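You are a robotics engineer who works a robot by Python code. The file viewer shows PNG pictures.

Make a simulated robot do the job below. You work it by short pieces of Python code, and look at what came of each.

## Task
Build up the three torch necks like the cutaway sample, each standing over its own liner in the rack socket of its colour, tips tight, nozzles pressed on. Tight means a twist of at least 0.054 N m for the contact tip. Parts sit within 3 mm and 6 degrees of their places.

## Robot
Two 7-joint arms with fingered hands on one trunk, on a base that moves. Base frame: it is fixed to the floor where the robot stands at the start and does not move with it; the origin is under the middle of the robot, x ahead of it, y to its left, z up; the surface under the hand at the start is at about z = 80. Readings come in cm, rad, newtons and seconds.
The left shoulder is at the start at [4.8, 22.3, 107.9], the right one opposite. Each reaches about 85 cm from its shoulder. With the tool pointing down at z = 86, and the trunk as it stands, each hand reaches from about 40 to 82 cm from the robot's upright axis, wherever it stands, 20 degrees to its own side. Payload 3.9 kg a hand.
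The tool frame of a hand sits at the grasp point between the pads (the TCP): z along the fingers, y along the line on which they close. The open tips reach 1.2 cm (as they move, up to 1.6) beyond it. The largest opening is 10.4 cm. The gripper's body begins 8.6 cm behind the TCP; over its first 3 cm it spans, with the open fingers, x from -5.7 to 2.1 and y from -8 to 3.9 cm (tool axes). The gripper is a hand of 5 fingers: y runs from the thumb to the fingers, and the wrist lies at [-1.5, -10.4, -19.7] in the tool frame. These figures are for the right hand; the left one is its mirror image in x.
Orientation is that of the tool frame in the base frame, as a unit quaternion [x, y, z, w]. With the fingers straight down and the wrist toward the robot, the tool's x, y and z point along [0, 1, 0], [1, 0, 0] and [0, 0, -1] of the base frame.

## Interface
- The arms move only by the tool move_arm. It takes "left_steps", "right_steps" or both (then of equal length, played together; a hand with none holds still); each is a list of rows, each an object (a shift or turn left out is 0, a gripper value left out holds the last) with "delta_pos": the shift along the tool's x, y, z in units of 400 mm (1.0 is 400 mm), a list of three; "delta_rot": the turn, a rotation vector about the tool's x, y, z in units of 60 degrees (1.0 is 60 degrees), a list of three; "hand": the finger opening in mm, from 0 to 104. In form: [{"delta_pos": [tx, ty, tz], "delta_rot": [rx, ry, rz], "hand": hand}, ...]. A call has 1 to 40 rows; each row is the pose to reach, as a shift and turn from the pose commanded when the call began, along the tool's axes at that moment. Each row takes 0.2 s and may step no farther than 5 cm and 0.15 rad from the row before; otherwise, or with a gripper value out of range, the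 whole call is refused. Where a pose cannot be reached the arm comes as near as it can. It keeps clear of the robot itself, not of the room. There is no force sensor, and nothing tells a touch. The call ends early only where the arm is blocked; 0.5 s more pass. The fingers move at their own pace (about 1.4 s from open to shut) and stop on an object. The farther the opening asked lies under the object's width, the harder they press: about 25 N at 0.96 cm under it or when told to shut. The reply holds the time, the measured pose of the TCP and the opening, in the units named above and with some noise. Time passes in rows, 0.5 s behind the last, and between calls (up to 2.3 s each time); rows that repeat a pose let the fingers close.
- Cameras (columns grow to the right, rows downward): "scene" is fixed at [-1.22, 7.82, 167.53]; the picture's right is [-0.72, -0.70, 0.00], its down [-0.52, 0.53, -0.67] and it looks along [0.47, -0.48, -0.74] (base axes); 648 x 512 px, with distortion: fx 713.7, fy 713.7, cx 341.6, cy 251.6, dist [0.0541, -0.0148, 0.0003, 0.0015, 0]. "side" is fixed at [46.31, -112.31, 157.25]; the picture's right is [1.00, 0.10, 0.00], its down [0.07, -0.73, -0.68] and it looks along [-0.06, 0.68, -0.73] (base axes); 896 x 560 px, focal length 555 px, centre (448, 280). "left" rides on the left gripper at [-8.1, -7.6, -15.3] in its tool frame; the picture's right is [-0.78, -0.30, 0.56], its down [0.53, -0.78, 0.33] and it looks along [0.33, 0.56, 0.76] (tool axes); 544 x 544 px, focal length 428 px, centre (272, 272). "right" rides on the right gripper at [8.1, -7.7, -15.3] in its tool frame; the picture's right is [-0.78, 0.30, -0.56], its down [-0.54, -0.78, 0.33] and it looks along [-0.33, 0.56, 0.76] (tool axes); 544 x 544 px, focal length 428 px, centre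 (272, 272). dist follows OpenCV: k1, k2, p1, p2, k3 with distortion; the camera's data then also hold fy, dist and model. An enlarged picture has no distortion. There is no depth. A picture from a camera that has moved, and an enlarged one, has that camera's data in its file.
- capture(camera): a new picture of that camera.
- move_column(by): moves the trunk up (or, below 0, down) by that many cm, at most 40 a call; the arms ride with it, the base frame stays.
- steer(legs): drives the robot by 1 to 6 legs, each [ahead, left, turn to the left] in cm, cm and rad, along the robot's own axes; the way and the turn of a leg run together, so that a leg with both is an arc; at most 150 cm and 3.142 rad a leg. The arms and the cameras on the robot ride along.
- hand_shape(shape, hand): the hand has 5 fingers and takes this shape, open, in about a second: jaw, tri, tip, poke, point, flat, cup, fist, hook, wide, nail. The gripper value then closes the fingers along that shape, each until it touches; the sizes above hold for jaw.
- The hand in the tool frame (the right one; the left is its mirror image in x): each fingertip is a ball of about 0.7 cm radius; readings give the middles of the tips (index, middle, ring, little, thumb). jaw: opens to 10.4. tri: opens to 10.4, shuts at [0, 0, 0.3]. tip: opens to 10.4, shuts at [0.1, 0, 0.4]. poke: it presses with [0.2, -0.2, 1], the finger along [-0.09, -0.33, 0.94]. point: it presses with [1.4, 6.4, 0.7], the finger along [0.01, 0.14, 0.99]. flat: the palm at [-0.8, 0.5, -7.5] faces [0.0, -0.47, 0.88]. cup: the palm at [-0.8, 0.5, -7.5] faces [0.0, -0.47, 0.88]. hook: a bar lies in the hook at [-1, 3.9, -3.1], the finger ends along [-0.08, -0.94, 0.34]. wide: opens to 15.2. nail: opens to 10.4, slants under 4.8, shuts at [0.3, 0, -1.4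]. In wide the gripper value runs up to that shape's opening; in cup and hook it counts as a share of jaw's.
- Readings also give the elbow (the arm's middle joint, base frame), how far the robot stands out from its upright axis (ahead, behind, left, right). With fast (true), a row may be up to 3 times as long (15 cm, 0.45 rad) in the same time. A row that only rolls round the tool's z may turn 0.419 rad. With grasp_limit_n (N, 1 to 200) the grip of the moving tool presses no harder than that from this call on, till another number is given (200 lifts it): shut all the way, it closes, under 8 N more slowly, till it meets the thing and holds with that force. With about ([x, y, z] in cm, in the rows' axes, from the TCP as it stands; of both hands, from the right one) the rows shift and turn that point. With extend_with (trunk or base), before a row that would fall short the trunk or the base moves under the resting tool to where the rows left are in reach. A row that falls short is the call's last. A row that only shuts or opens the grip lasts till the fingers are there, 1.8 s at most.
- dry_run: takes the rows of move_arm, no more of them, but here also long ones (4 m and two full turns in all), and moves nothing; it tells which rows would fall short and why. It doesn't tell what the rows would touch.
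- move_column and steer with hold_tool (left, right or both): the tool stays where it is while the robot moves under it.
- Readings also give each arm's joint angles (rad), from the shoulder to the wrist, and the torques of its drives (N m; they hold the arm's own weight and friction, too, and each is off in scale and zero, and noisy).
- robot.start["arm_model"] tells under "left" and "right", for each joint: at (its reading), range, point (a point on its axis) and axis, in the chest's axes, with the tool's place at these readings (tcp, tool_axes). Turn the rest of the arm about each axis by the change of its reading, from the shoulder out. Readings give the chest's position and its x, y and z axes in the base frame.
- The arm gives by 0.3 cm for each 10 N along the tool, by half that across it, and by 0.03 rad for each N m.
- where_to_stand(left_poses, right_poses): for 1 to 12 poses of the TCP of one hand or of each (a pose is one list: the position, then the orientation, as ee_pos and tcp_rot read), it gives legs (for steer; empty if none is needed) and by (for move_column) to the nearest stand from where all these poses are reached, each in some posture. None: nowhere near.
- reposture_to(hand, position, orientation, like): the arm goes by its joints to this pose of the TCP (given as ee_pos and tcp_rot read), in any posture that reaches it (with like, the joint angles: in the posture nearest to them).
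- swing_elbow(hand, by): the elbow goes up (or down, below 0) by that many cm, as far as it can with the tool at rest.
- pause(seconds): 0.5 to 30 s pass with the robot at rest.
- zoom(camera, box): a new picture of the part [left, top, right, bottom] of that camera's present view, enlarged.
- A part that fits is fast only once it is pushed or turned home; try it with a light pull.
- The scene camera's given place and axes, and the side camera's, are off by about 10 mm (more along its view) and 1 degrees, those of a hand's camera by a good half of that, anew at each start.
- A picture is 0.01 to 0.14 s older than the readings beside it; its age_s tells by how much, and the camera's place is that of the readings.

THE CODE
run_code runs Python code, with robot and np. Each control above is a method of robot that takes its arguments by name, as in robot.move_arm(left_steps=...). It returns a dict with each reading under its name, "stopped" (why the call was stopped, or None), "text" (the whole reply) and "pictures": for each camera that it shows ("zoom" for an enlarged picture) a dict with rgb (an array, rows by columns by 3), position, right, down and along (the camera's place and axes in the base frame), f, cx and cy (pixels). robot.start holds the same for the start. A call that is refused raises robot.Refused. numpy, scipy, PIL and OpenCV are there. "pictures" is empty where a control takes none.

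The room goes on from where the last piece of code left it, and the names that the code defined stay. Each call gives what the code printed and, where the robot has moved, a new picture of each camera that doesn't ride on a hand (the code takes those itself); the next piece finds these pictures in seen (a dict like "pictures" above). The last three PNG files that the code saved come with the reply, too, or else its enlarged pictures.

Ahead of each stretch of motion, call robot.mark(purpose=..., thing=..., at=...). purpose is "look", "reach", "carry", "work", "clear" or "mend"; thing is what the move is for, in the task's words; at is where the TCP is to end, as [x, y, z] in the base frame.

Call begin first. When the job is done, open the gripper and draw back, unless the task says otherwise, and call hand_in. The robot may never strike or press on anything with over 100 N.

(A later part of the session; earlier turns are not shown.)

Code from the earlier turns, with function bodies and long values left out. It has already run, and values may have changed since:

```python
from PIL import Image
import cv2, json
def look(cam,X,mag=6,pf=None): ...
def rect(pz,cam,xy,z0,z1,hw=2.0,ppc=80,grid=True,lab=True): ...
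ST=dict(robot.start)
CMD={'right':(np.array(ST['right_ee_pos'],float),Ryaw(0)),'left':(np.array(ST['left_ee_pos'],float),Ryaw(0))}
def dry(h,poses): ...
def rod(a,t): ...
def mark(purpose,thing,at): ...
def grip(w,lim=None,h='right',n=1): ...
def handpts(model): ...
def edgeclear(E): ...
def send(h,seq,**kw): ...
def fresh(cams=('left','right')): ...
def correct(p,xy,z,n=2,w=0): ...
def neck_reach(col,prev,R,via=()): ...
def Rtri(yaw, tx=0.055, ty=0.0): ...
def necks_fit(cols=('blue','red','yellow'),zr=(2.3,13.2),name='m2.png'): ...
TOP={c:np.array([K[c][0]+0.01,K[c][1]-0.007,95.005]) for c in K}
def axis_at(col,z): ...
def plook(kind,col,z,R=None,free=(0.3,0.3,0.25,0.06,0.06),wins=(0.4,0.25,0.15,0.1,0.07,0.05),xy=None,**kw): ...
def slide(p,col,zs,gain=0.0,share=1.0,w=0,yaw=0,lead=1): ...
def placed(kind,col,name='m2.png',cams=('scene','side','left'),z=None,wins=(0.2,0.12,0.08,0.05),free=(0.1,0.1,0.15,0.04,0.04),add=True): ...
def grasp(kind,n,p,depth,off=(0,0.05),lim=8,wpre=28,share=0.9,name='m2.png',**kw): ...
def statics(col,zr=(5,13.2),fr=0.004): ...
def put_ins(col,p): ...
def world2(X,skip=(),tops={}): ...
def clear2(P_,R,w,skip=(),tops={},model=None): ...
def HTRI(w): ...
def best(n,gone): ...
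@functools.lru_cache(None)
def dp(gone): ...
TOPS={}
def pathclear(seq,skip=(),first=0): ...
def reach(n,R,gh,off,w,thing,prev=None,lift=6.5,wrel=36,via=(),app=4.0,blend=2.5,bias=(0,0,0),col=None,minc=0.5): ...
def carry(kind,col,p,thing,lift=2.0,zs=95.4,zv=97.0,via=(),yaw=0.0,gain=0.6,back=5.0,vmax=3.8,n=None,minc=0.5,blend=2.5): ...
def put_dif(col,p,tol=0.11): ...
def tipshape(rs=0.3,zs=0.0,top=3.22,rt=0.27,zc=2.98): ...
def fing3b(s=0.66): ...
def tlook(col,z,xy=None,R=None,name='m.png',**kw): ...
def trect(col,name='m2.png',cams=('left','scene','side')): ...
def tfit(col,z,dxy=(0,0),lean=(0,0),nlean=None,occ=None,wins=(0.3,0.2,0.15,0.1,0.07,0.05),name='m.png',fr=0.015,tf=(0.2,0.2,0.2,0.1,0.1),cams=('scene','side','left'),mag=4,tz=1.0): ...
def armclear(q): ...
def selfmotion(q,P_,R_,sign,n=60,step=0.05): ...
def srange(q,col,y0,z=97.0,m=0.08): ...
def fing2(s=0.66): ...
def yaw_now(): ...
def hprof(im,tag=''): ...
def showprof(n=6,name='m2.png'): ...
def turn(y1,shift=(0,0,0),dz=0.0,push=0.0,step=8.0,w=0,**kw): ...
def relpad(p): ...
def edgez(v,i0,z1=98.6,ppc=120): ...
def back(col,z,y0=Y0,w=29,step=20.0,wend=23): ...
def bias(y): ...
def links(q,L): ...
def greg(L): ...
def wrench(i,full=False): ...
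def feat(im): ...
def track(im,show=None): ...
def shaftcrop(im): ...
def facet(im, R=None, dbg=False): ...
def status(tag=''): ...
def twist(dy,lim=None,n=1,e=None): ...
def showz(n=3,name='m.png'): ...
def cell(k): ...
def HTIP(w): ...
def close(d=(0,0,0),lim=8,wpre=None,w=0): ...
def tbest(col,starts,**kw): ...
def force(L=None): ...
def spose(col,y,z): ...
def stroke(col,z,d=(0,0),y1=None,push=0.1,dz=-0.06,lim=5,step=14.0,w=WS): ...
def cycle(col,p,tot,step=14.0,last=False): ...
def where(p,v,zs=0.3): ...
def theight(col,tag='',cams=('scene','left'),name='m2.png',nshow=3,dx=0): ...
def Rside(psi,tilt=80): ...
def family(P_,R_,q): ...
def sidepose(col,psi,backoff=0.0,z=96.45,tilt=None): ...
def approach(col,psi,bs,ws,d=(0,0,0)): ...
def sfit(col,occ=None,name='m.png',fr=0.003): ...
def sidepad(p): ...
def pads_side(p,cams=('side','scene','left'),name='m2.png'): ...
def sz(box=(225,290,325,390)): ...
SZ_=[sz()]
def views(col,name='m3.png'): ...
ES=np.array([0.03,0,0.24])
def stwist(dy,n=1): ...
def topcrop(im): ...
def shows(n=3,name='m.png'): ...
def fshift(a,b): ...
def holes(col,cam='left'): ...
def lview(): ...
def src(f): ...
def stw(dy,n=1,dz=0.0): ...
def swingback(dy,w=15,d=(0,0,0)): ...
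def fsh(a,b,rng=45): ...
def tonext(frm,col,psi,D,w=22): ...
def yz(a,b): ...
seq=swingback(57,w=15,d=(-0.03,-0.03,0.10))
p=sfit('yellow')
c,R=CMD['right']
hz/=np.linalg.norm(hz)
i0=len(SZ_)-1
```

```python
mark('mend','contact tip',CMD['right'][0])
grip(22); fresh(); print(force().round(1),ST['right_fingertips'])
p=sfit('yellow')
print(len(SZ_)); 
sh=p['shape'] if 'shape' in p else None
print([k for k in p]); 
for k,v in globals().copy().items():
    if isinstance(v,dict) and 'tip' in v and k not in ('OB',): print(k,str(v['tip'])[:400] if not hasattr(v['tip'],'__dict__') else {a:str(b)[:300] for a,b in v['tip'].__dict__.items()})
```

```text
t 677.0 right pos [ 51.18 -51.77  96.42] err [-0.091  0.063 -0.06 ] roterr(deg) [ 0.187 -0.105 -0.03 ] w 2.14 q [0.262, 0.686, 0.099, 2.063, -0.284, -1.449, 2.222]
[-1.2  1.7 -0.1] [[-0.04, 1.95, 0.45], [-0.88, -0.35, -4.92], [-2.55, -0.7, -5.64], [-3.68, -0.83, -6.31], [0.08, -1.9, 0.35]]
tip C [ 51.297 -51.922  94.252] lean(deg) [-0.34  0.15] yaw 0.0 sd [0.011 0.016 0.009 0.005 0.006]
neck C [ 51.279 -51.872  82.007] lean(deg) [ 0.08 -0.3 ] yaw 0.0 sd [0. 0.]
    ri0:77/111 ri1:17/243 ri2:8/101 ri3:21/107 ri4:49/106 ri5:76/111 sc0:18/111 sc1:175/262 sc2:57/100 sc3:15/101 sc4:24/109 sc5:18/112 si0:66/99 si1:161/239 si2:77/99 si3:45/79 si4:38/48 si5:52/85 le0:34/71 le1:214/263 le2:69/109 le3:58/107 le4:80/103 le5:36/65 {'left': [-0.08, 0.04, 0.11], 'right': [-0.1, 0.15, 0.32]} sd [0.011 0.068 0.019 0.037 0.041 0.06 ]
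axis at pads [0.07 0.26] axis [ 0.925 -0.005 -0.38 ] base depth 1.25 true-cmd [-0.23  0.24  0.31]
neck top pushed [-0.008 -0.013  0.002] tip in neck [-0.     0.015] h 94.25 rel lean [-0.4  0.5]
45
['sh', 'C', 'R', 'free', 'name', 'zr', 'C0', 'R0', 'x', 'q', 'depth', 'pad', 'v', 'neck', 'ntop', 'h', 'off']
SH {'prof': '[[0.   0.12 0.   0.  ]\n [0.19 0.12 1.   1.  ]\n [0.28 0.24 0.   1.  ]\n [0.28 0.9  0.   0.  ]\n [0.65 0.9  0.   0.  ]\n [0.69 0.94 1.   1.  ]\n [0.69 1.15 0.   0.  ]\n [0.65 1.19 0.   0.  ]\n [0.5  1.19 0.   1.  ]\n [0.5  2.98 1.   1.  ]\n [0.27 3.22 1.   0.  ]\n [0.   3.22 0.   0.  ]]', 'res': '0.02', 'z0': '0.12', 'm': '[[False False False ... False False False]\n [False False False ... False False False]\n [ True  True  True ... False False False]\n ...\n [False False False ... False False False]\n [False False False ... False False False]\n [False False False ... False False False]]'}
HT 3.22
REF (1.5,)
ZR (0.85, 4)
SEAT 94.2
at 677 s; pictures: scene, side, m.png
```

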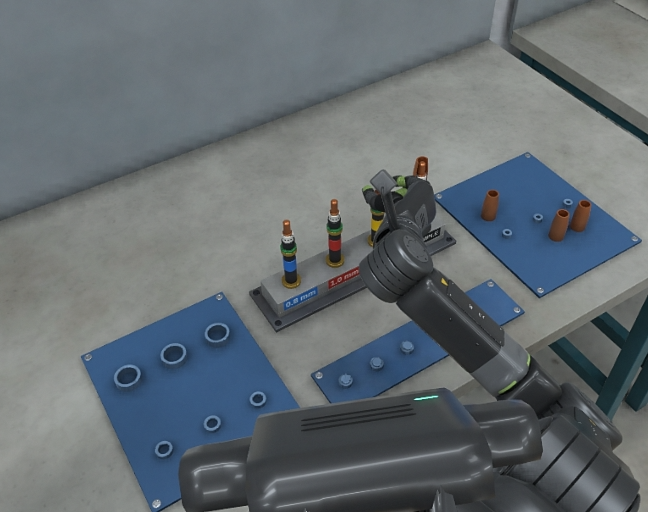

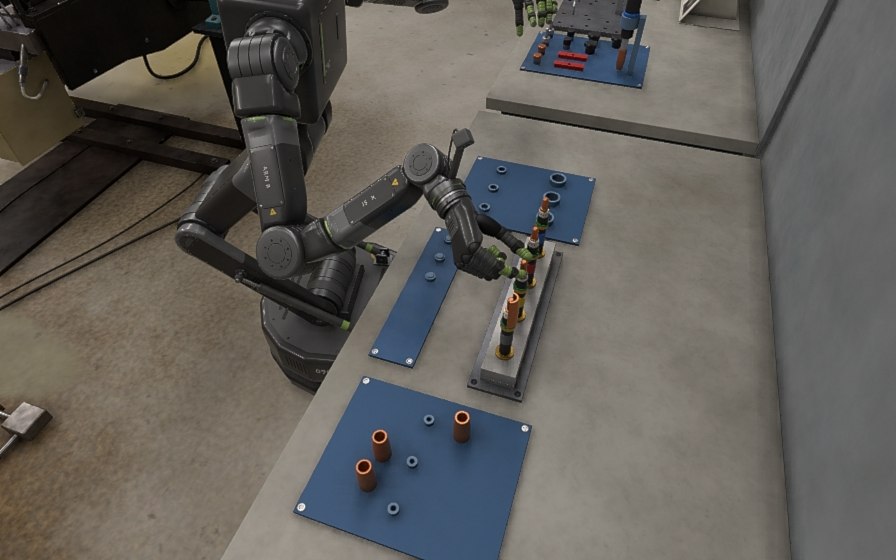

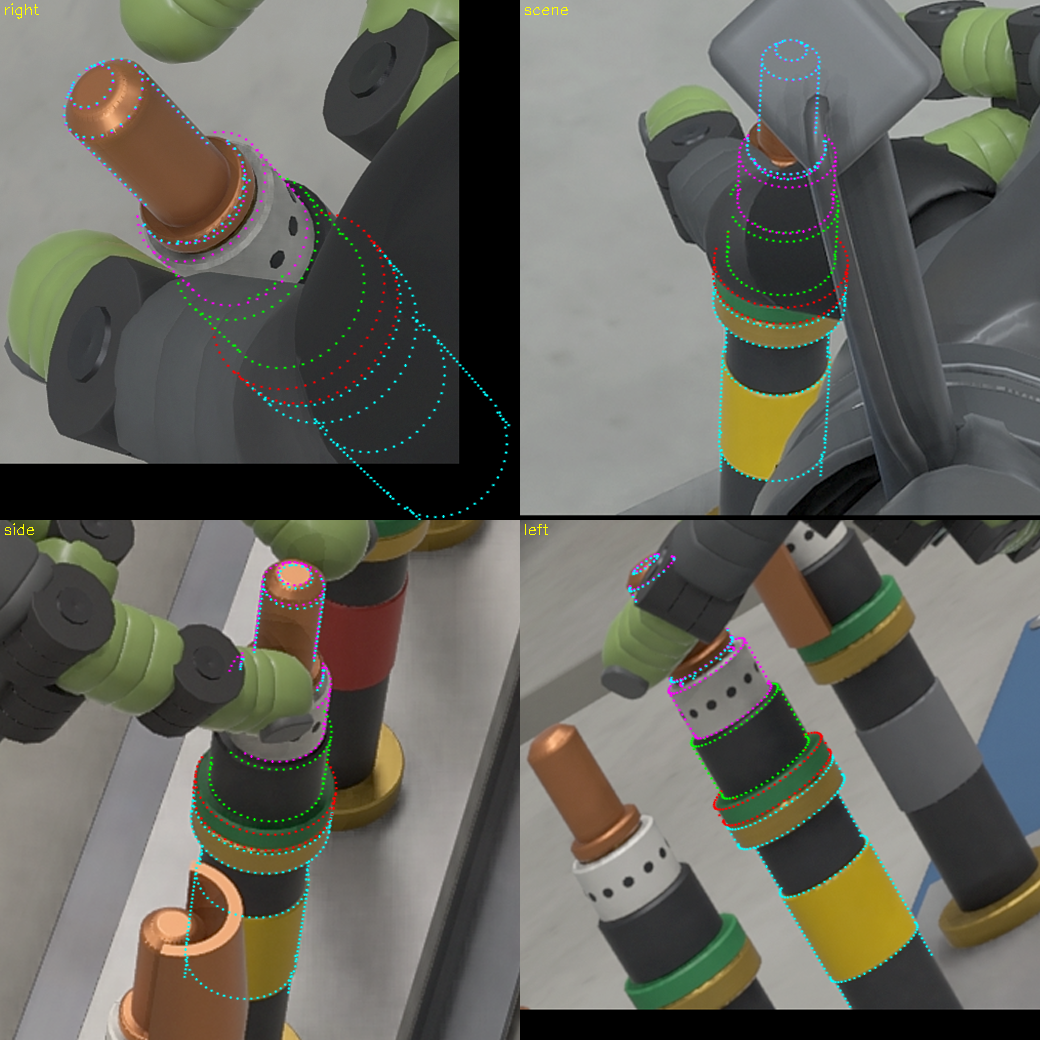

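```python
def tm(ref,im,box,rng=60,ch=None):
    x0,y0,x1,y1=[v+70 for v in box]
    A_=cv2.copyMakeBorder(feat(ref),70,70,70,70,cv2.BORDER_REPLICATE); B_=cv2.copyMakeBorder(feat(im),70,70,70,70,cv2.BORDER_REPLICATE)
    if ch is not None: A_=A_[...,ch].copy();B_=B_[...,ch].copy()
    m=cv2.matchTemplate(B_[y0-rng:y1+rng,x0-rng:x1+rng],A_[y0:y1,x0:x1],cv2.TM_CCOEFF_NORMED); j,i=np.unravel_index(m.argmax(),m.shape)
    return np.array([i-rng,j-rng],float),float(m.max())
def coppertop(im):
    f=im.astype(int); m=((f[...,0]-f[...,1]>28)&(f[...,0]-f[...,2]>45)).astype(np.uint8)
    n,l,st,_=cv2.connectedComponentsWithStats(m); m=l==1+st[1:,4].argmax(); yy,xx=np.nonzero(m)
    u=xx*0.64+yy*0.77; v=xx*0.77-yy*0.64; u0=np.percentile(u,0.05); s=(u>u0+45)&(u<u0+70)
    return u0,(np.percentile(v[s],0.5)+np.percentile(v[s],99.5))/2,np.percentile(v[s],99.5)-np.percentile(v[s],0.5)
REFI=SZ_[42]; nv=np.array([0.77,-0.64]); uv=np.array([0.64,0.77])
def depth(im):
    a,qa=tm(REFI,im,(310,60,420,170),ch=2); b,qb=tm(REFI,im,(150,390,300,490),ch=2); u0,v,wd=coppertop(im); mid=(a+b)/2
    return dict(d=round((v-mid@nv)/80.7,3),h=round((u0-mid@uv)/-95,2),idx=a.tolist(),th=b.tolist(),wd=round(wd),q=(round(qa,2),round(qb,2)))
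for k in range(45):
    try: print(k,depth(SZ_[k]))
    except Exception as e: print(k,e)
```

```text
0 {'d': np.float64(0.122), 'h': np.float64(-3.22), 'idx': [24.0, -41.0], 'th': [-12.0, 55.0], 'wd': 121, 'q': (0.93, 0.42)}
1 {'d': np.float64(0.259), 'h': np.float64(-3.21), 'idx': [11.0, -6.0], 'th': [-1.0, 26.0], 'wd': 122, 'q': (0.93, 0.66)}
2 {'d': np.float64(0.263), 'h': np.float64(-3.21), 'idx': [8.0, -9.0], 'th': [2.0, 25.0], 'wd': 122, 'q': (0.96, 0.68)}
3 {'d': np.float64(0.198), 'h': np.float64(-3.16), 'idx': [8.0, -10.0], 'th': [6.0, 21.0], 'wd': 121, 'q': (0.96, 0.71)}
4 {'d': np.float64(0.129), 'h': np.float64(-3.17), 'idx': [10.0, -8.0], 'th': [10.0, 8.0], 'wd': 121, 'q': (0.93, 0.63)}
5 {'d': np.float64(0.133), 'h': np.float64(-3.16), 'idx': [10.0, -9.0], 'th': [14.0, 5.0], 'wd': 121, 'q': (0.93, 0.61)}
6 {'d': np.float64(0.038), 'h': np.float64(-3.2), 'idx': [10.0, -9.0], 'th': [16.0, -10.0], 'wd': 120, 'q': (0.91, 0.62)}
7 {'d': np.float64(0.185), 'h': np.float64(-3.41), 'idx': [14.0, -34.0], 'th': [-17.0, 55.0], 'wd': 121, 'q': (0.82, 0.35)}
8 {'d': np.float64(0.405), 'h': np.float64(-3.39), 'idx': [-10.0, 9.0], 'th': [-9.0, 28.0], 'wd': 121, 'q': (0.93, 0.75)}
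9 {'d': np.float64(0.364), 'h': np.float64(-3.32), 'idx': [-11.0, 8.0], 'th': [-16.0, 21.0], 'wd': 122, 'q': (0.92, 0.77)}
10 {'d': np.float64(0.364), 'h': np.float64(-3.32), 'idx': [-11.0, 8.0], 'th': [-16.0, 21.0], 'wd': 122, 'q': (0.92, 0.77)}
11 {'d': np.float64(0.351), 'h': np.float64(-3.26), 'idx': [-12.0, 8.0], 'th': [-22.0, 17.0], 'wd': 121, 'q': (0.91, 0.73)}
12 {'d': np.float64(0.329), 'h': np.float64(-3.22), 'idx': [-12.0, 8.0], 'th': [-25.0, 15.0], 'wd': 122, 'q': (0.91, 0.68)}
13 {'d': np.float64(0.281), 'h': np.float64(-3.13), 'idx': [-13.0, 8.0], 'th': [-33.0, 11.0], 'wd': 122, 'q': (0.91, 0.6)}
14 {'d': np.float64(0.102), 'h': np.float64(-3.34), 'idx': [-4.0, 20.0], 'th': [-1.0, 8.0], 'wd': 120, 'q': (0.84, 0.97)}
15 {'d': np.float64(0.075), 'h': np.float64(-3.33), 'idx': [-3.0, 19.0], 'th': [4.0, 6.0], 'wd': 116, 'q': (0.82, 0.95)}
16 {'d': np.float64(-0.916), 'h': np.float64(-2.84), 'idx': [-19.0, 58.0], 'th': [34.0, -40.0], 'wd': 118, 'q': (0.83, 0.54)}
17 {'d': np.float64(0.244), 'h': np.float64(-3.31), 'idx': [3.0, -5.0], 'th': [2.0, -1.0], 'wd': 122, 'q': (0.98, 0.98)}
18 {'d': np.float64(0.253), 'h': np.float64(-3.3), 'idx': [1.0, -7.0], 'th': [5.0, -3.0], 'wd': 122, 'q': (0.97, 0.94)}
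19 {'d': np.float64(0.247), 'h': np.float64(-3.29), 'idx': [5.0, -6.0], 'th': [9.0, -5.0], 'wd': 121, 'q': (0.97, 0.88)}
20 {'d': np.float64(0.239), 'h': np.float64(-3.28), 'idx': [6.0, -5.0], 'th': [10.0, -4.0], 'wd': 121, 'q': (0.94, 0.87)}
21 {'d': np.float64(0.241), 'h': np.float64(-3.28), 'idx': [6.0, -6.0], 'th': [11.0, -5.0], 'wd': 121, 'q': (0.94, 0.85)}
22 {'d': np.float64(0.241), 'h': np.float64(-3.29), 'idx': [6.0, -6.0], 'th': [7.0, -5.0], 'wd': 119, 'q': (0.94, 0.9)}
23 {'d': np.float64(0.396), 'h': np.float64(-3.21), 'idx': [-8.0, 29.0], 'th': [-7.0, 41.0], 'wd': 122, 'q': (0.81, 0.66)}
24 {'d': np.float64(0.416), 'h': np.float64(-3.27), 'idx': [-10.0, 26.0], 'th': [6.0, 19.0], 'wd': 122, 'q': (0.84, 0.91)}
25 {'d': np.float64(0.504), 'h': np.float64(-3.26), 'idx': [-11.0, 23.0], 'th': [16.0, 15.0], 'wd': 122, 'q': (0.82, 0.67)}
26 {'d': np.float64(0.506), 'h': np.float64(-3.26), 'idx': [-11.0, 24.0], 'th': [16.0, 15.0], 'wd': 122, 'q': (0.82, 0.67)}
27 {'d': np.float64(0.432), 'h': np.float64(-3.23), 'idx': [-9.0, 22.0], 'th': [14.0, 14.0], 'wd': 121, 'q': (0.8, 0.7)}
28 {'d': np.float64(0.328), 'h': np.float64(-3.46), 'idx': [13.0, -7.0], 'th': [-1.0, 31.0], 'wd': 120, 'q': (0.88, 0.64)}
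29 {'d': np.float64(0.313), 'h': np.float64(-3.41), 'idx': [13.0, -10.0], 'th': [8.0, 23.0], 'wd': 120, 'q': (0.91, 0.68)}
30 {'d': np.float64(0.341), 'h': np.float64(-3.38), 'idx': [13.0, -11.0], 'th': [15.0, 20.0], 'wd': 120, 'q': (0.92, 0.7)}
31 {'d': np.float64(0.341), 'h': np.float64(-3.38), 'idx': [12.0, -11.0], 'th': [16.0, 21.0], 'wd': 120, 'q': (0.92, 0.69)}
32 {'d': np.float64(0.369), 'h': np.float64(-3.37), 'idx': [5.0, -11.0], 'th': [15.0, 19.0], 'wd': 120, 'q': (0.94, 0.66)}
33 {'d': np.float64(0.379), 'h': np.float64(-3.35), 'idx': [5.0, -11.0], 'th': [17.0, 18.0], 'wd': 121, 'q': (0.95, 0.63)}
34 {'d': np.float64(0.421), 'h': np.float64(-3.43), 'idx': [9.0, -1.0], 'th': [-5.0, 36.0], 'wd': 122, 'q': (0.91, 0.6)}
35 {'d': np.float64(0.364), 'h': np.float64(-3.38), 'idx': [10.0, -3.0], 'th': [1.0, 32.0], 'wd': 122, 'q': (0.91, 0.65)}
36 {'d': np.float64(0.355), 'h': np.float64(-3.38), 'idx': [10.0, -4.0], 'th': [7.0, 28.0], 'wd': 121, 'q': (0.92, 0.68)}
37 {'d': np.float64(0.367), 'h': np.float64(-3.35), 'idx': [8.0, -6.0], 'th': [9.0, 25.0], 'wd': 120, 'q': (0.93, 0.65)}
38 {'d': np.float64(0.461), 'h': np.float64(-3.36), 'idx': [6.0, -8.0], 'th': [10.0, 22.0], 'wd': 121, 'q': (0.93, 0.62)}
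39 {'d': np.float64(0.563), 'h': np.float64(-3.4), 'idx': [5.0, -8.0], 'th': [14.0, 20.0], 'wd': 122, 'q': (0.9, 0.56)}
40 {'d': np.float64(0.587), 'h': np.float64(-3.38), 'idx': [0.0, -11.0], 'th': [5.0, 21.0], 'wd': 122, 'q': (0.84, 0.55)}
41 {'d': np.float64(0.792), 'h': np.float64(-3.63), 'idx': [6.0, 7.0], 'th': [-22.0, 35.0], 'wd': 122, 'q': (0.81, 0.45)}
42 {'d': np.float64(0.422), 'h': np.float64(-3.41), 'idx': [0.0, 0.0], 'th': [0.0, 0.0], 'wd': 122, 'q': (1.0, 1.0)}
43 {'d': np.float64(1.458), 'h': np.float64(-3.85), 'idx': [-3.0, 19.0], 'th': [16.0, -54.0], 'wd': 113, 'q': (0.82, 0.67)}
44 {'d': np.float64(1.567), 'h': np.float64(-3.9), 'idx': [-3.0, 21.0], 'th': [21.0, -60.0], 'wd': 109, 'q': (0.71, 0.66)}
at 677 s; pictures: none, as the robot has not moved
```

```python
def swing2(dy,w,d):
    c,R=CMD['right']; A=c+R@ES; n=int(np.ceil(dy/8.3)); seq=[]; d=np.array(d,float)
    for i in range(n):
        R_=rod([0,0,1],np.radians(dy*(i+1)/n))@R; seq.append((A-R_@ES+d*(i+1)/n,R_,w))
    return seq
seq=swing2(25,22,(-0.08,0,-0.58))
print(seq[-1][0],[clear2(P_,R_,0,('yellow',),TOPS,HTIP(w/10+0.2))[0] for P_,R_,w in seq])
P_,R_,_=seq[-1]; Ps,rs,ids=handpts(HTIP(1.0)); X=P_-[0,0,0.4]+Ps@R_.T; a=TOP['yellow']
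dd=np.hypot(X[:,0]-a[0],X[:,1]-a[1])-rs-np.where(X[:,2]-rs<95.0,1.3,0.7); print([(int(i),round(float(dd[ids==i].min()),2)) for i in np.unique(ids)][:13])
t=dry('right',[(a,b) for a,b,w in seq]); assert 'fall short' not in t
mark('reach','contact tip',seq[-1][0])
send('right',seq); fresh()
p=sfit('yellow'); d=pads_side(p)
```

```text
[ 51.19  -51.935  95.9  ] [(2.13, 'samp', 2), (1.65, 'samp', 2), (1.22, 'samp', 2), (0.89, 'samp', 2)]
[(0, -0.79), (1, 1.07), (2, 3.06), (3, 2.98), (4, 2.54), (5, 3.25), (6, 3.1), (7, 4.24), (8, 4.09), (9, -0.88), (10, 0.2), (11, 4.73), (12, 5.45)]
t 678.2 right pos [ 51.11 -52.    95.89] err [-0.08  -0.065 -0.01 ] roterr(deg) [ 0.116 -0.198 -0.035] w 2.17 q [-0.065, 0.873, 0.38, 2.032, 0.23, -0.932, 2.047]
tip C [ 51.288 -51.94   94.274] lean(deg) [ 0.31 -0.3 ] yaw 0.0 sd [0.013 0.014 0.008 0.006 0.006]
neck C [ 51.279 -51.872  82.007] lean(deg) [ 0.08 -0.35] yaw 0.0 sd [0. 0.]
    ri0:83/110 ri1:17/226 ri2:6/79 ri3:25/100 ri4:62/106 ri5:91/101 sc0:71/100 sc1:204/250 sc2:62/88 sc3:26/34 sc4:11/43 sc5:56/90 si0:75/109 si1:151/226 si2:43/63 si3:19/39 si4:27/51 si5:58/94 le0:51/61 le1:211/253 le2:68/109 le3:64/107 le4:39/60 le5:24/46 {'left': [-0.12, -0.01, 0.13], 'right': [0.17, 0.04, -0.14]} sd [0.012 0.069 0.021 0.046 0.02  0.053]
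axis at pads [-0.81 -0.09] axis [ 0.93   0.005 -0.367] base depth 0.54 true-cmd [ 0.14 -0.1  -0.11]
neck top pushed [-0.009 -0.023  0.002] tip in neck [-0.008  0.006] h 94.272 rel lean [0.2 0. ]
shaft minus pad middle: ahead -0.158 across -0.046 height 1.50 pads [-0.    1.79  0.24] [-0.08 -1.77  0.28] [{'right': 0.79, 'side': 0.56, 'scene': 0.7, 'left': 0.7}, {'right': 0.73, 'side': 0.65, 'scene': 0.47, 'left': 0.59}]
at 678 s; pictures: scene, side, m.png, m2.png
```

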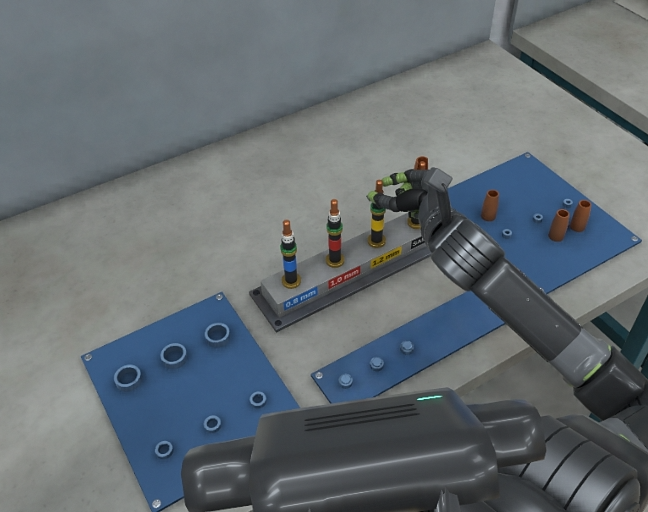

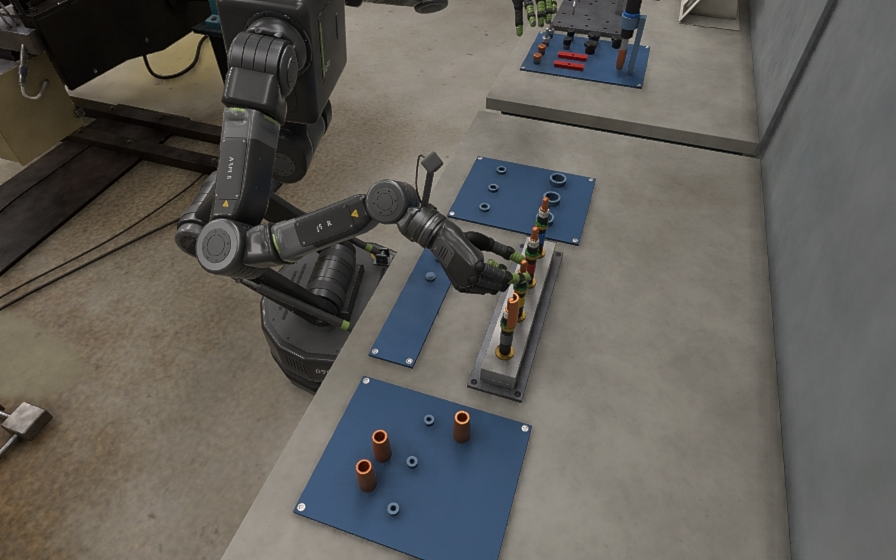

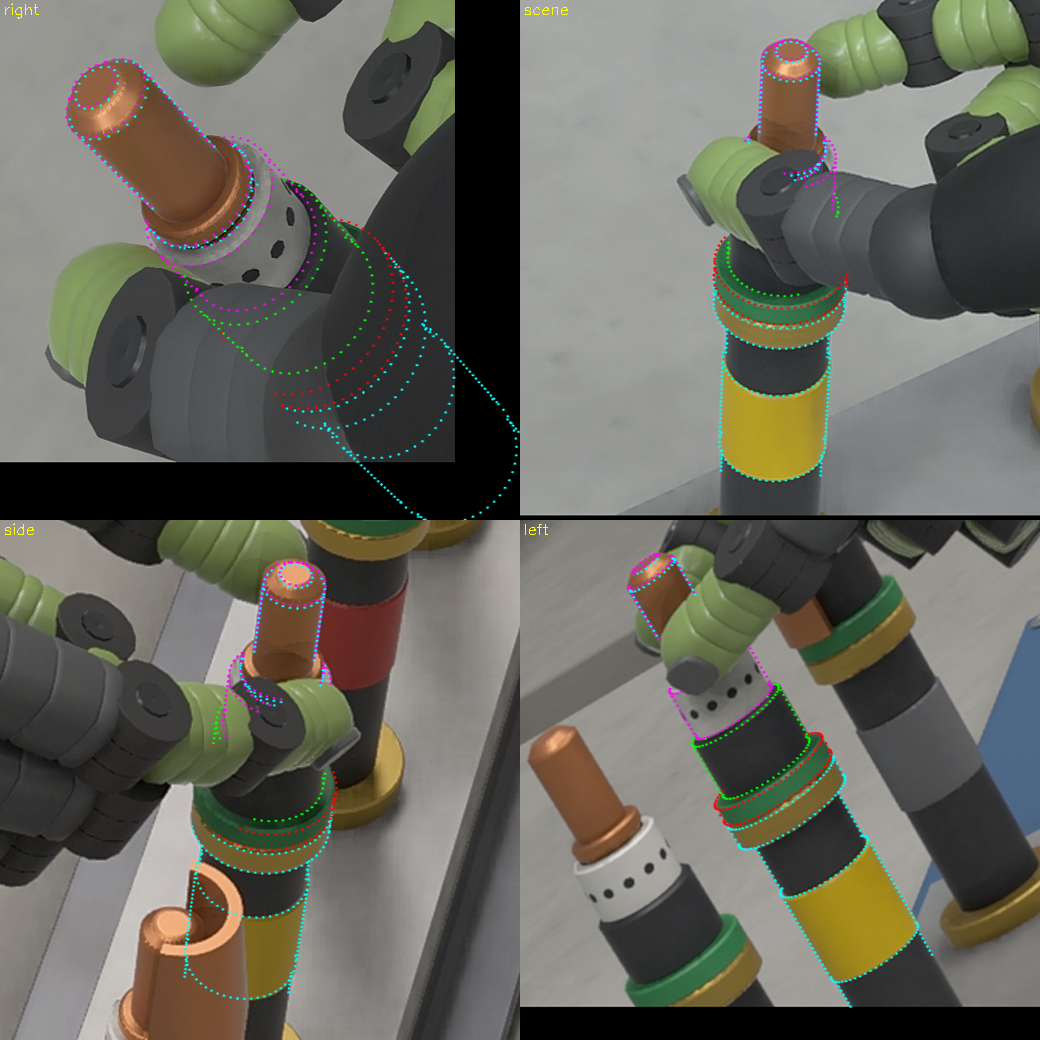

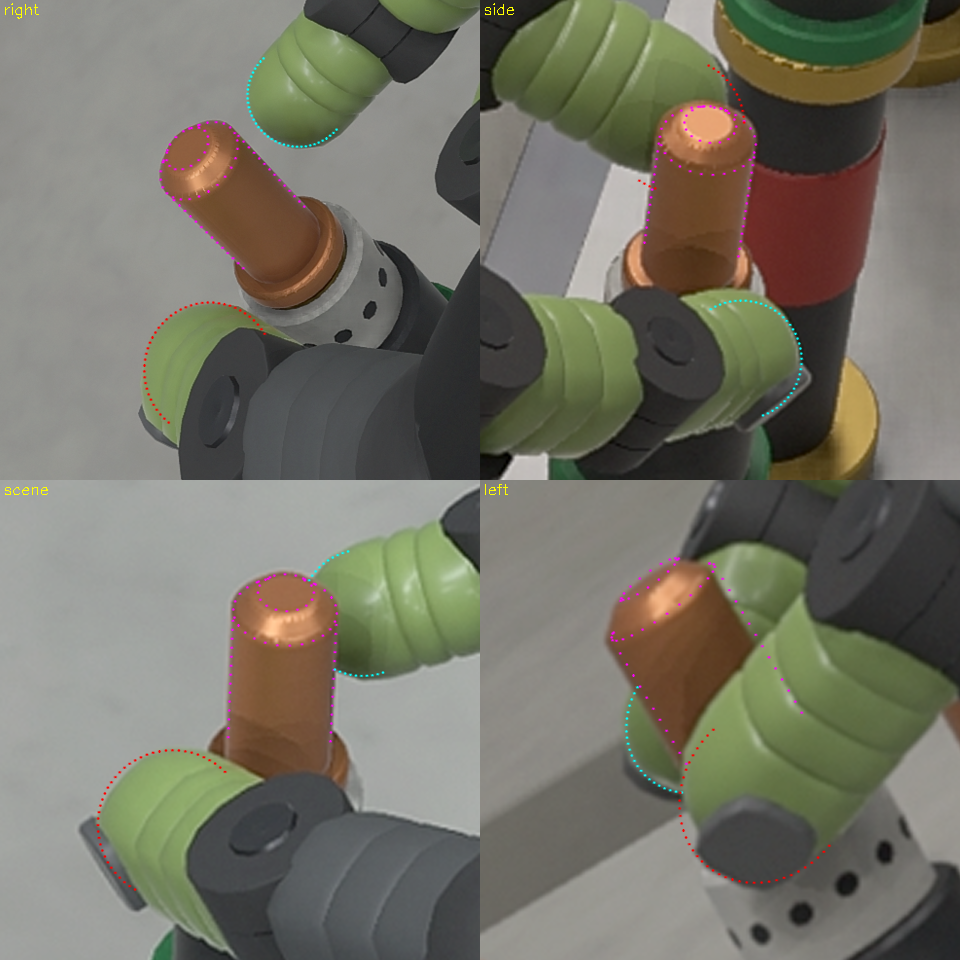

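```python
c,R=CMD['right']; hz=R[:,2].copy(); hz[2]=0; hz/=np.linalg.norm(hz)
mark('work','contact tip',c+[0,0,-0.5])
close(-0.04*hz+[0,0,0.06],25,wpre=18); SZ_.append(sz()); print(force().round(1),depth(SZ_[-1]))
c,R=CMD['right']; send('right',[(c+[0,0,-0.55],R,0)]); fresh(); SZ_.append(sz()); i0=len(SZ_)-1; print(force().round(1),depth(SZ_[-1]),ST['right_fingertips'][0],ST['right_fingertips'][4])
shows(2)
Image.fromarray(np.hstack([cv2.resize(rect(look(cm,axis_at('yellow',95.6),6),cm,axis_at('yellow',96)[:2],94.0,98.0,hw=2.2,ppc=150,grid=False),None,fx=0.8,fy=0.8) for cm in ('left','side','scene')])).save('m2.png')
```

```text
t 679.6 right pos [ 51.09 -51.97  95.9 ] err [-0.061 -0.027 -0.06 ] roterr(deg) [ 0.085 -0.202 -0.193] w 0.68 q [-0.065, 0.871, 0.38, 2.035, 0.227, -0.939, 2.047]
[[0.08, 0.77, 0.31], [-0.89, -0.42, -5.03], [-2.56, -0.67, -5.89], [-3.6, -0.85, -6.43], [-0.07, -0.95, 0.21]]
[ 1.8  0.1 -0.5] {'d': np.float64(0.251), 'h': np.float64(-2.66), 'idx': [0.0, 14.0], 'th': [-7.0, 32.0], 'wd': 125, 'q': (0.94, 0.66)}
t 680.4 right pos [ 51.   -51.93  95.88] err [-0.151  0.013  0.47 ] roterr(deg) [-0.198 -0.551 -0.125] w 0.52 q [-0.066, 0.86, 0.38, 2.032, 0.215, -0.927, 2.047]
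[ 2.8 -1.5  5.9] {'d': np.float64(0.183), 'h': np.float64(-2.61), 'idx': [-4.0, 10.0], 'th': [-7.0, 10.0], 'wd': 125, 'q': (0.97, 0.88)} [0.23, 0.87, 0.45] [0.09, -0.96, 0.19]
shaft shift px -43 -24 0.89
shaft shift px -52 -38 0.89
at 680 s; pictures: scene, side, m.png, m2.png
```

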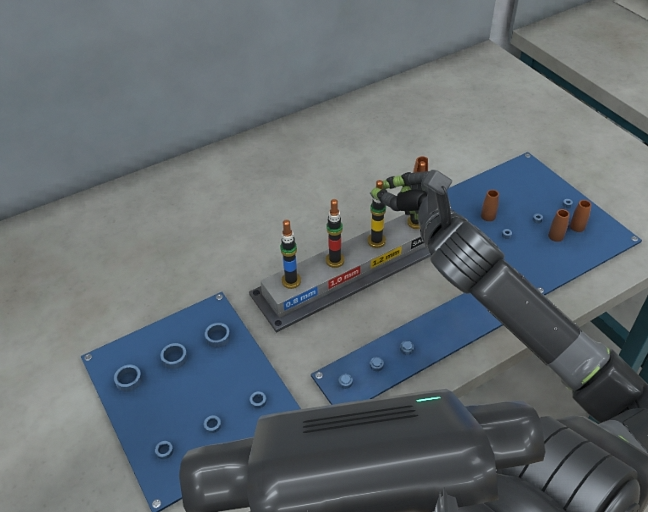

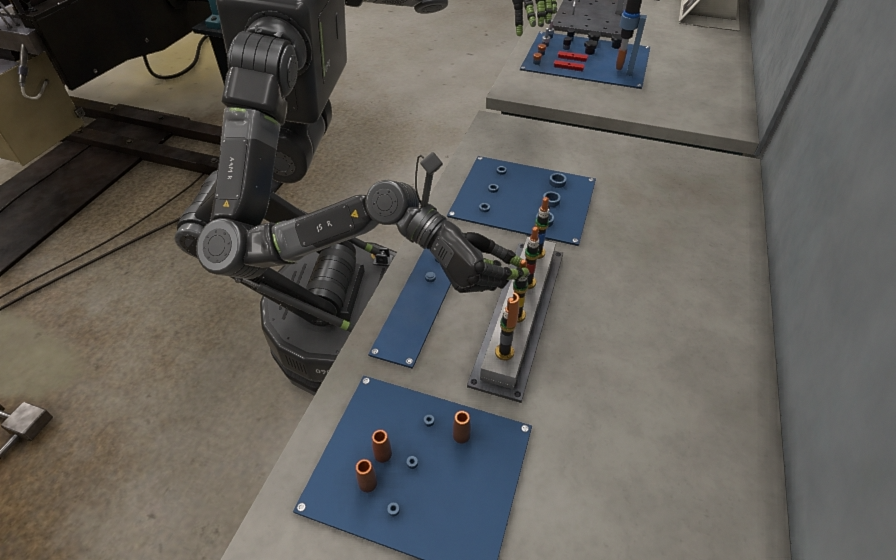

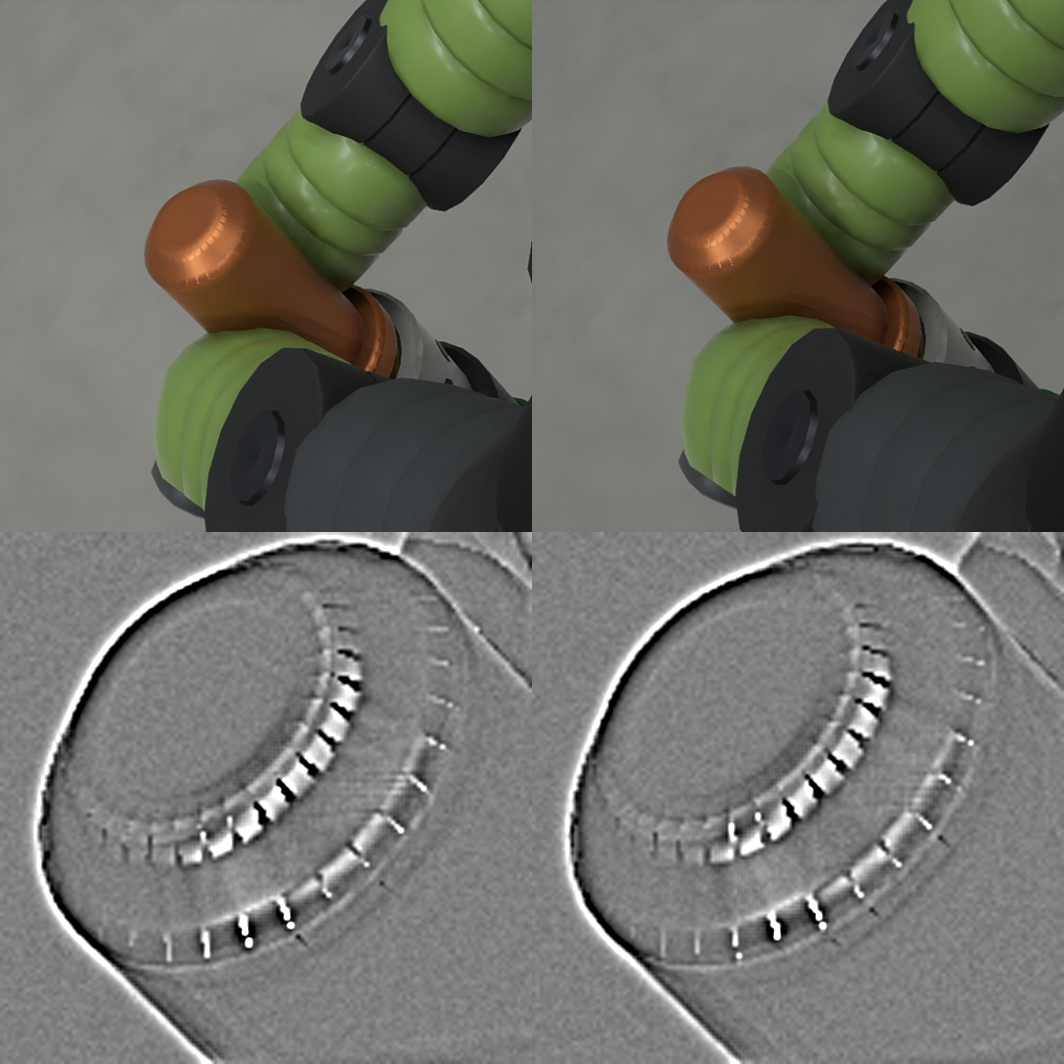

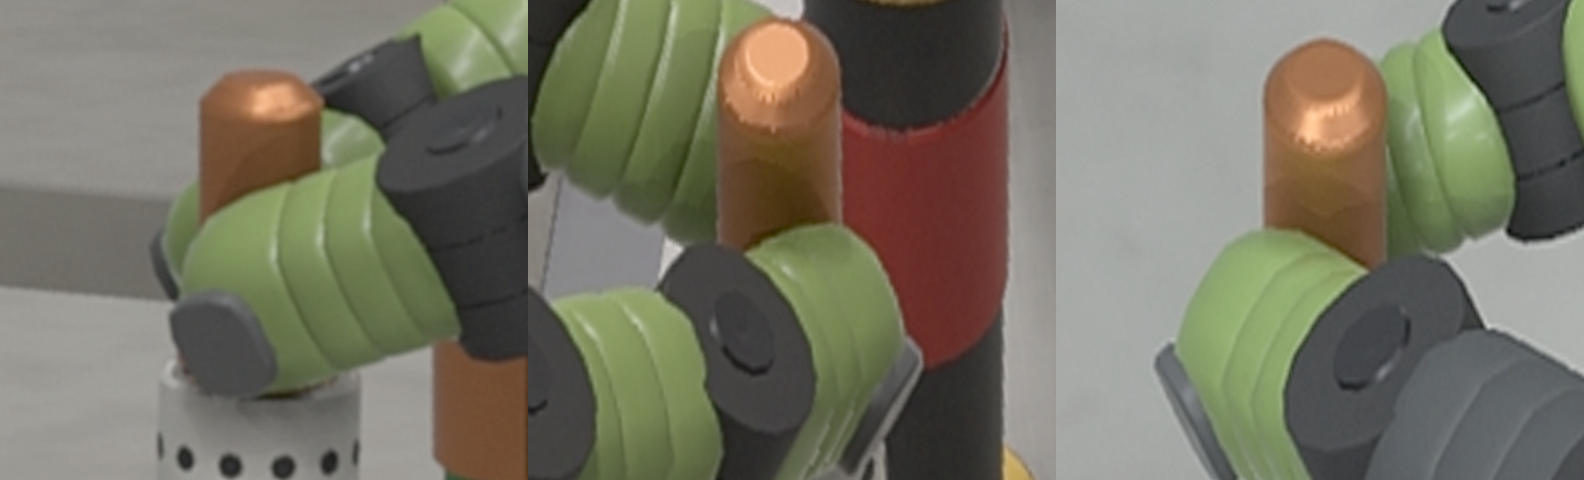

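```python
def dep(im):
    r=depth(im); r['d']=round(float(r['d']+0.19*(r['h']+3.35)),3); r['h']=float(r['h']); return r
c,R=CMD['right']; hz=R[:,2].copy(); hz[2]=0; hz/=np.linalg.norm(hz)
send('right',[(c+[0,0,-0.55]+0.1*hz,R,0)]); fresh(); SZ_.append(sz()); i0=len(SZ_)-1; print(force().round(1),dep(SZ_[-1]),ST['right_fingertips'][0],ST['right_fingertips'][4])
d0=dep(SZ_[-1])['d']
for k in range(2):
    if abs(dep(SZ_[-1])['d']-0.35)>0.13: break
    stw(8,1); SZ_.append(sz()); print(dep(SZ_[-1]))
shows(3)
```

```text
t 681.0 right pos [ 51.01 -51.89  95.7 ] err [-0.239  0.032  0.84 ] roterr(deg) [-0.28  -0.976 -0.347] w 0.53 q [-0.061, 0.852, 0.374, 2.026, 0.202, -0.916, 2.047]
[ 0.4 -2.3 11.1] {'d': 0.338, 'h': -2.55, 'idx': [-4.0, 10.0], 'th': [-11.0, 6.0], 'wd': 125, 'q': (0.97, 0.82)} [0.23, 0.87, 0.45] [0.2, -0.98, 0.18]
t 681.6 right pos [ 51.02 -51.93  95.71] err [-0.224 -0.04   0.85 ] roterr(deg) [-0.337 -0.982  0.034] w 0.53 q [0.028, 0.785, 0.295, 2.061, 0.021, -1.077, 2.129]
psi 3.87 [0.23, 0.87, 0.45] [0.11, -0.92, 0.21] F [ 2.2 -3.1 12.2]
{'d': 0.359, 'h': -2.52, 'idx': [-6.0, 6.0], 'th': [-6.0, 0.0], 'wd': 125, 'q': (0.96, 0.76)}
t 682.2 right pos [ 51.03 -51.89  95.73] err [-0.214 -0.033  0.87 ] roterr(deg) [-0.246 -1.28  -0.008] w 0.52 q [0.126, 0.712, 0.216, 2.072, -0.15, -1.229, 2.176]
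psi -4.07 [0.24, 0.96, 0.38] [0.11, -0.92, 0.21] F [ 1.8 -2.5 11.6]
{'d': 0.394, 'h': -2.5, 'idx': [-6.0, 5.0], 'th': [-1.0, 1.0], 'wd': 125, 'q': (0.94, 0.73)}
shaft shift px -58 -45 0.88
shaft shift px -57 -53 0.87
shaft shift px -54 -56 0.86
at 682 s; pictures: scene, side, m.png
```

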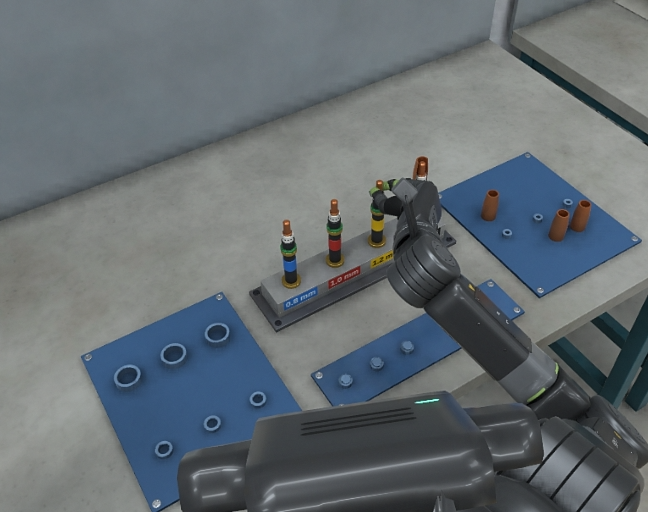

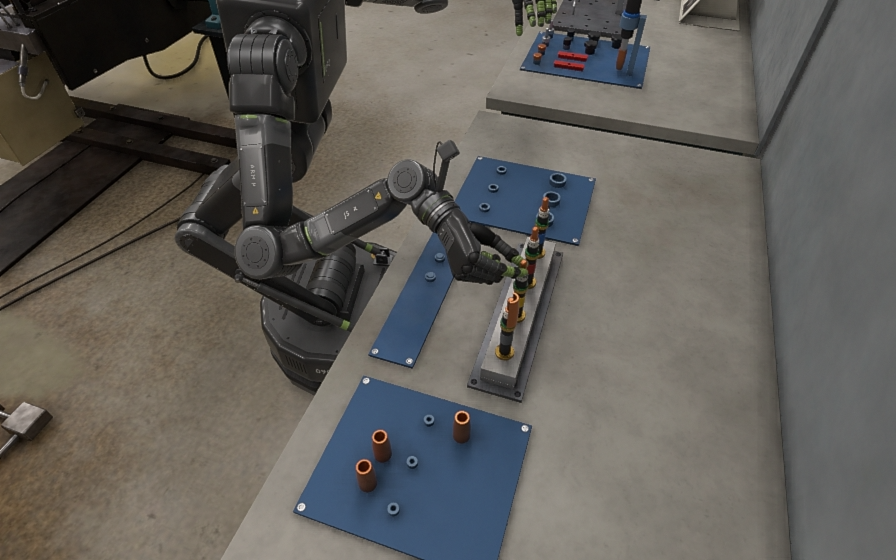

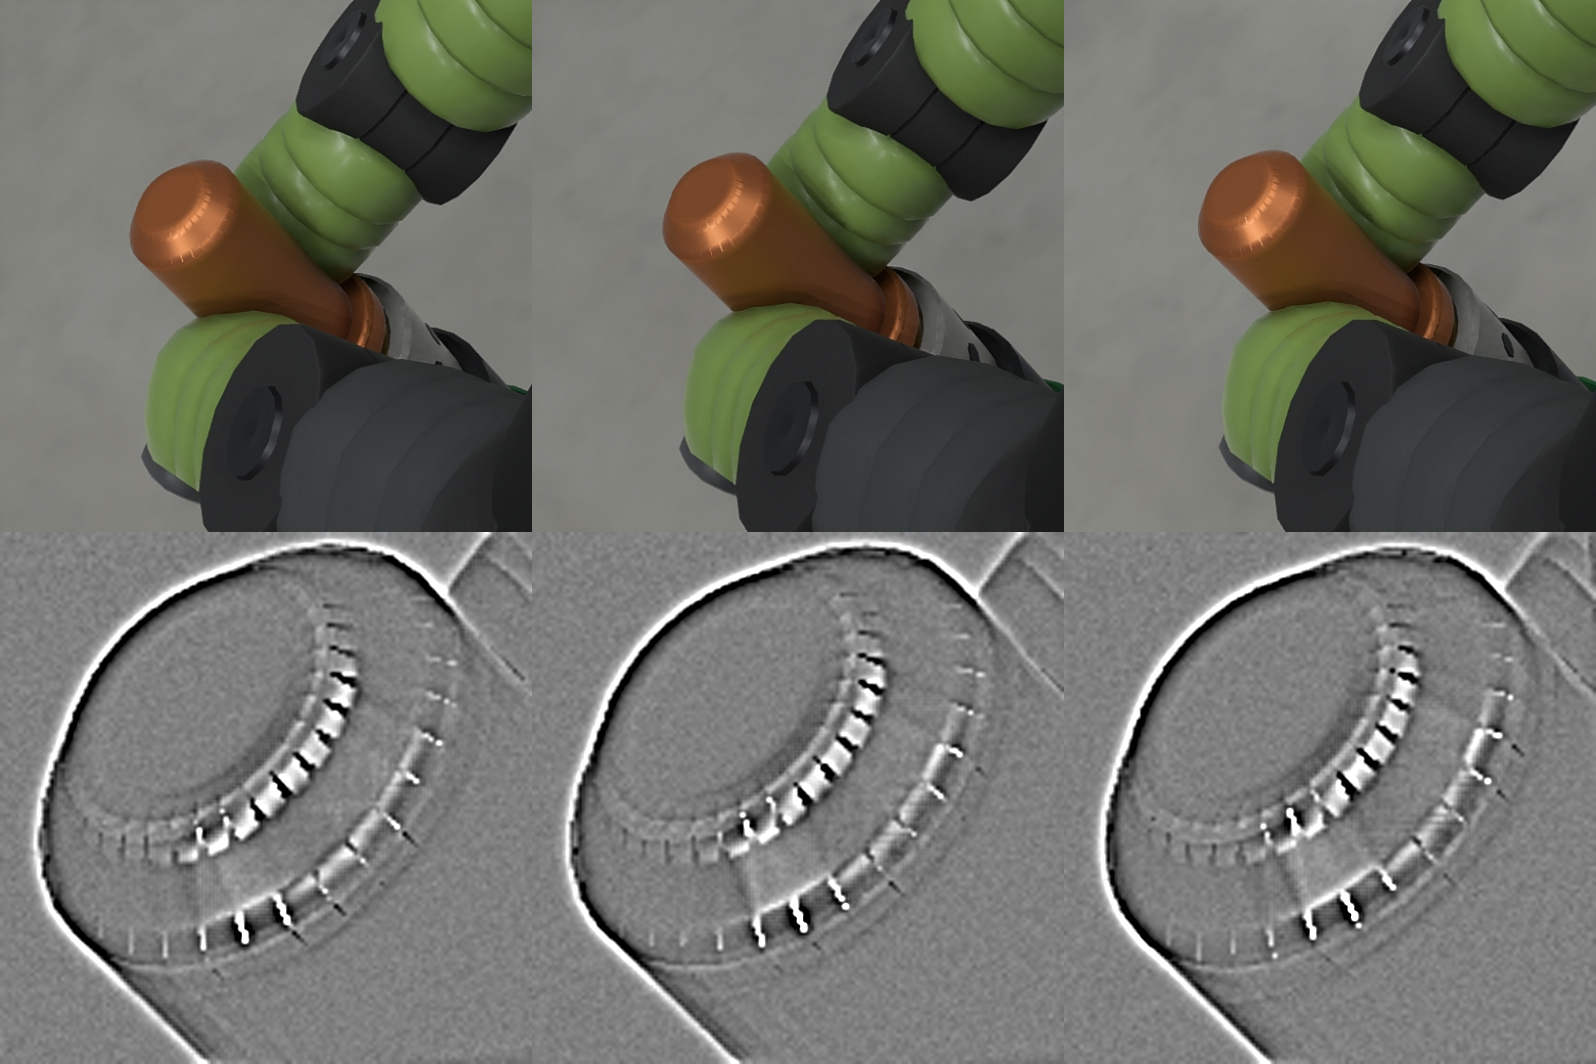

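```python
for k in range(2):
    if abs(dep(SZ_[-1])['d']-0.35)>0.13: break
    stw(8,1); SZ_.append(sz()); print(dep(SZ_[-1]),edgeclear(np.array(ST['right_elbow'])))
shows(3)
```

```text
t 682.9 right pos [ 51.   -51.73  95.67] err [-0.249  0.095  0.81 ] roterr(deg) [-0.242 -1.081  0.278] w 0.52 q [0.22, 0.658, 0.127, 2.058, -0.3, -1.377, 2.222]
psi -11.73 [0.24, 0.96, 0.38] [0.08, -0.76, 0.18] F [ 2.  -1.9 11.8]
{'d': 0.386, 'h': -2.49, 'idx': [-6.0, 5.0], 'th': [1.0, 1.0], 'wd': 125, 'q': (0.94, 0.71)} 12.356501071215778
t 683.6 right pos [ 51.06 -51.65  95.66] err [-0.198  0.144  0.8  ] roterr(deg) [-0.127 -0.971  0.167] w 0.52 q [0.312, 0.592, 0.054, 2.019, -0.452, -1.506, 2.248]
psi -19.75 [0.22, 0.97, 0.41] [0.06, -0.84, 0.16] F [ 1.8 -1.1 11.5]
{'d': 0.265, 'h': -2.41, 'idx': [-7.0, 6.0], 'th': [-1.0, 0.0], 'wd': 125, 'q': (0.93, 0.7)} 9.980006258807576
shaft shift px -54 -56 0.86
shaft shift px -54 -57 0.85
shaft shift px -69 -55 0.82
at 684 s; pictures: scene, side, m.png
```

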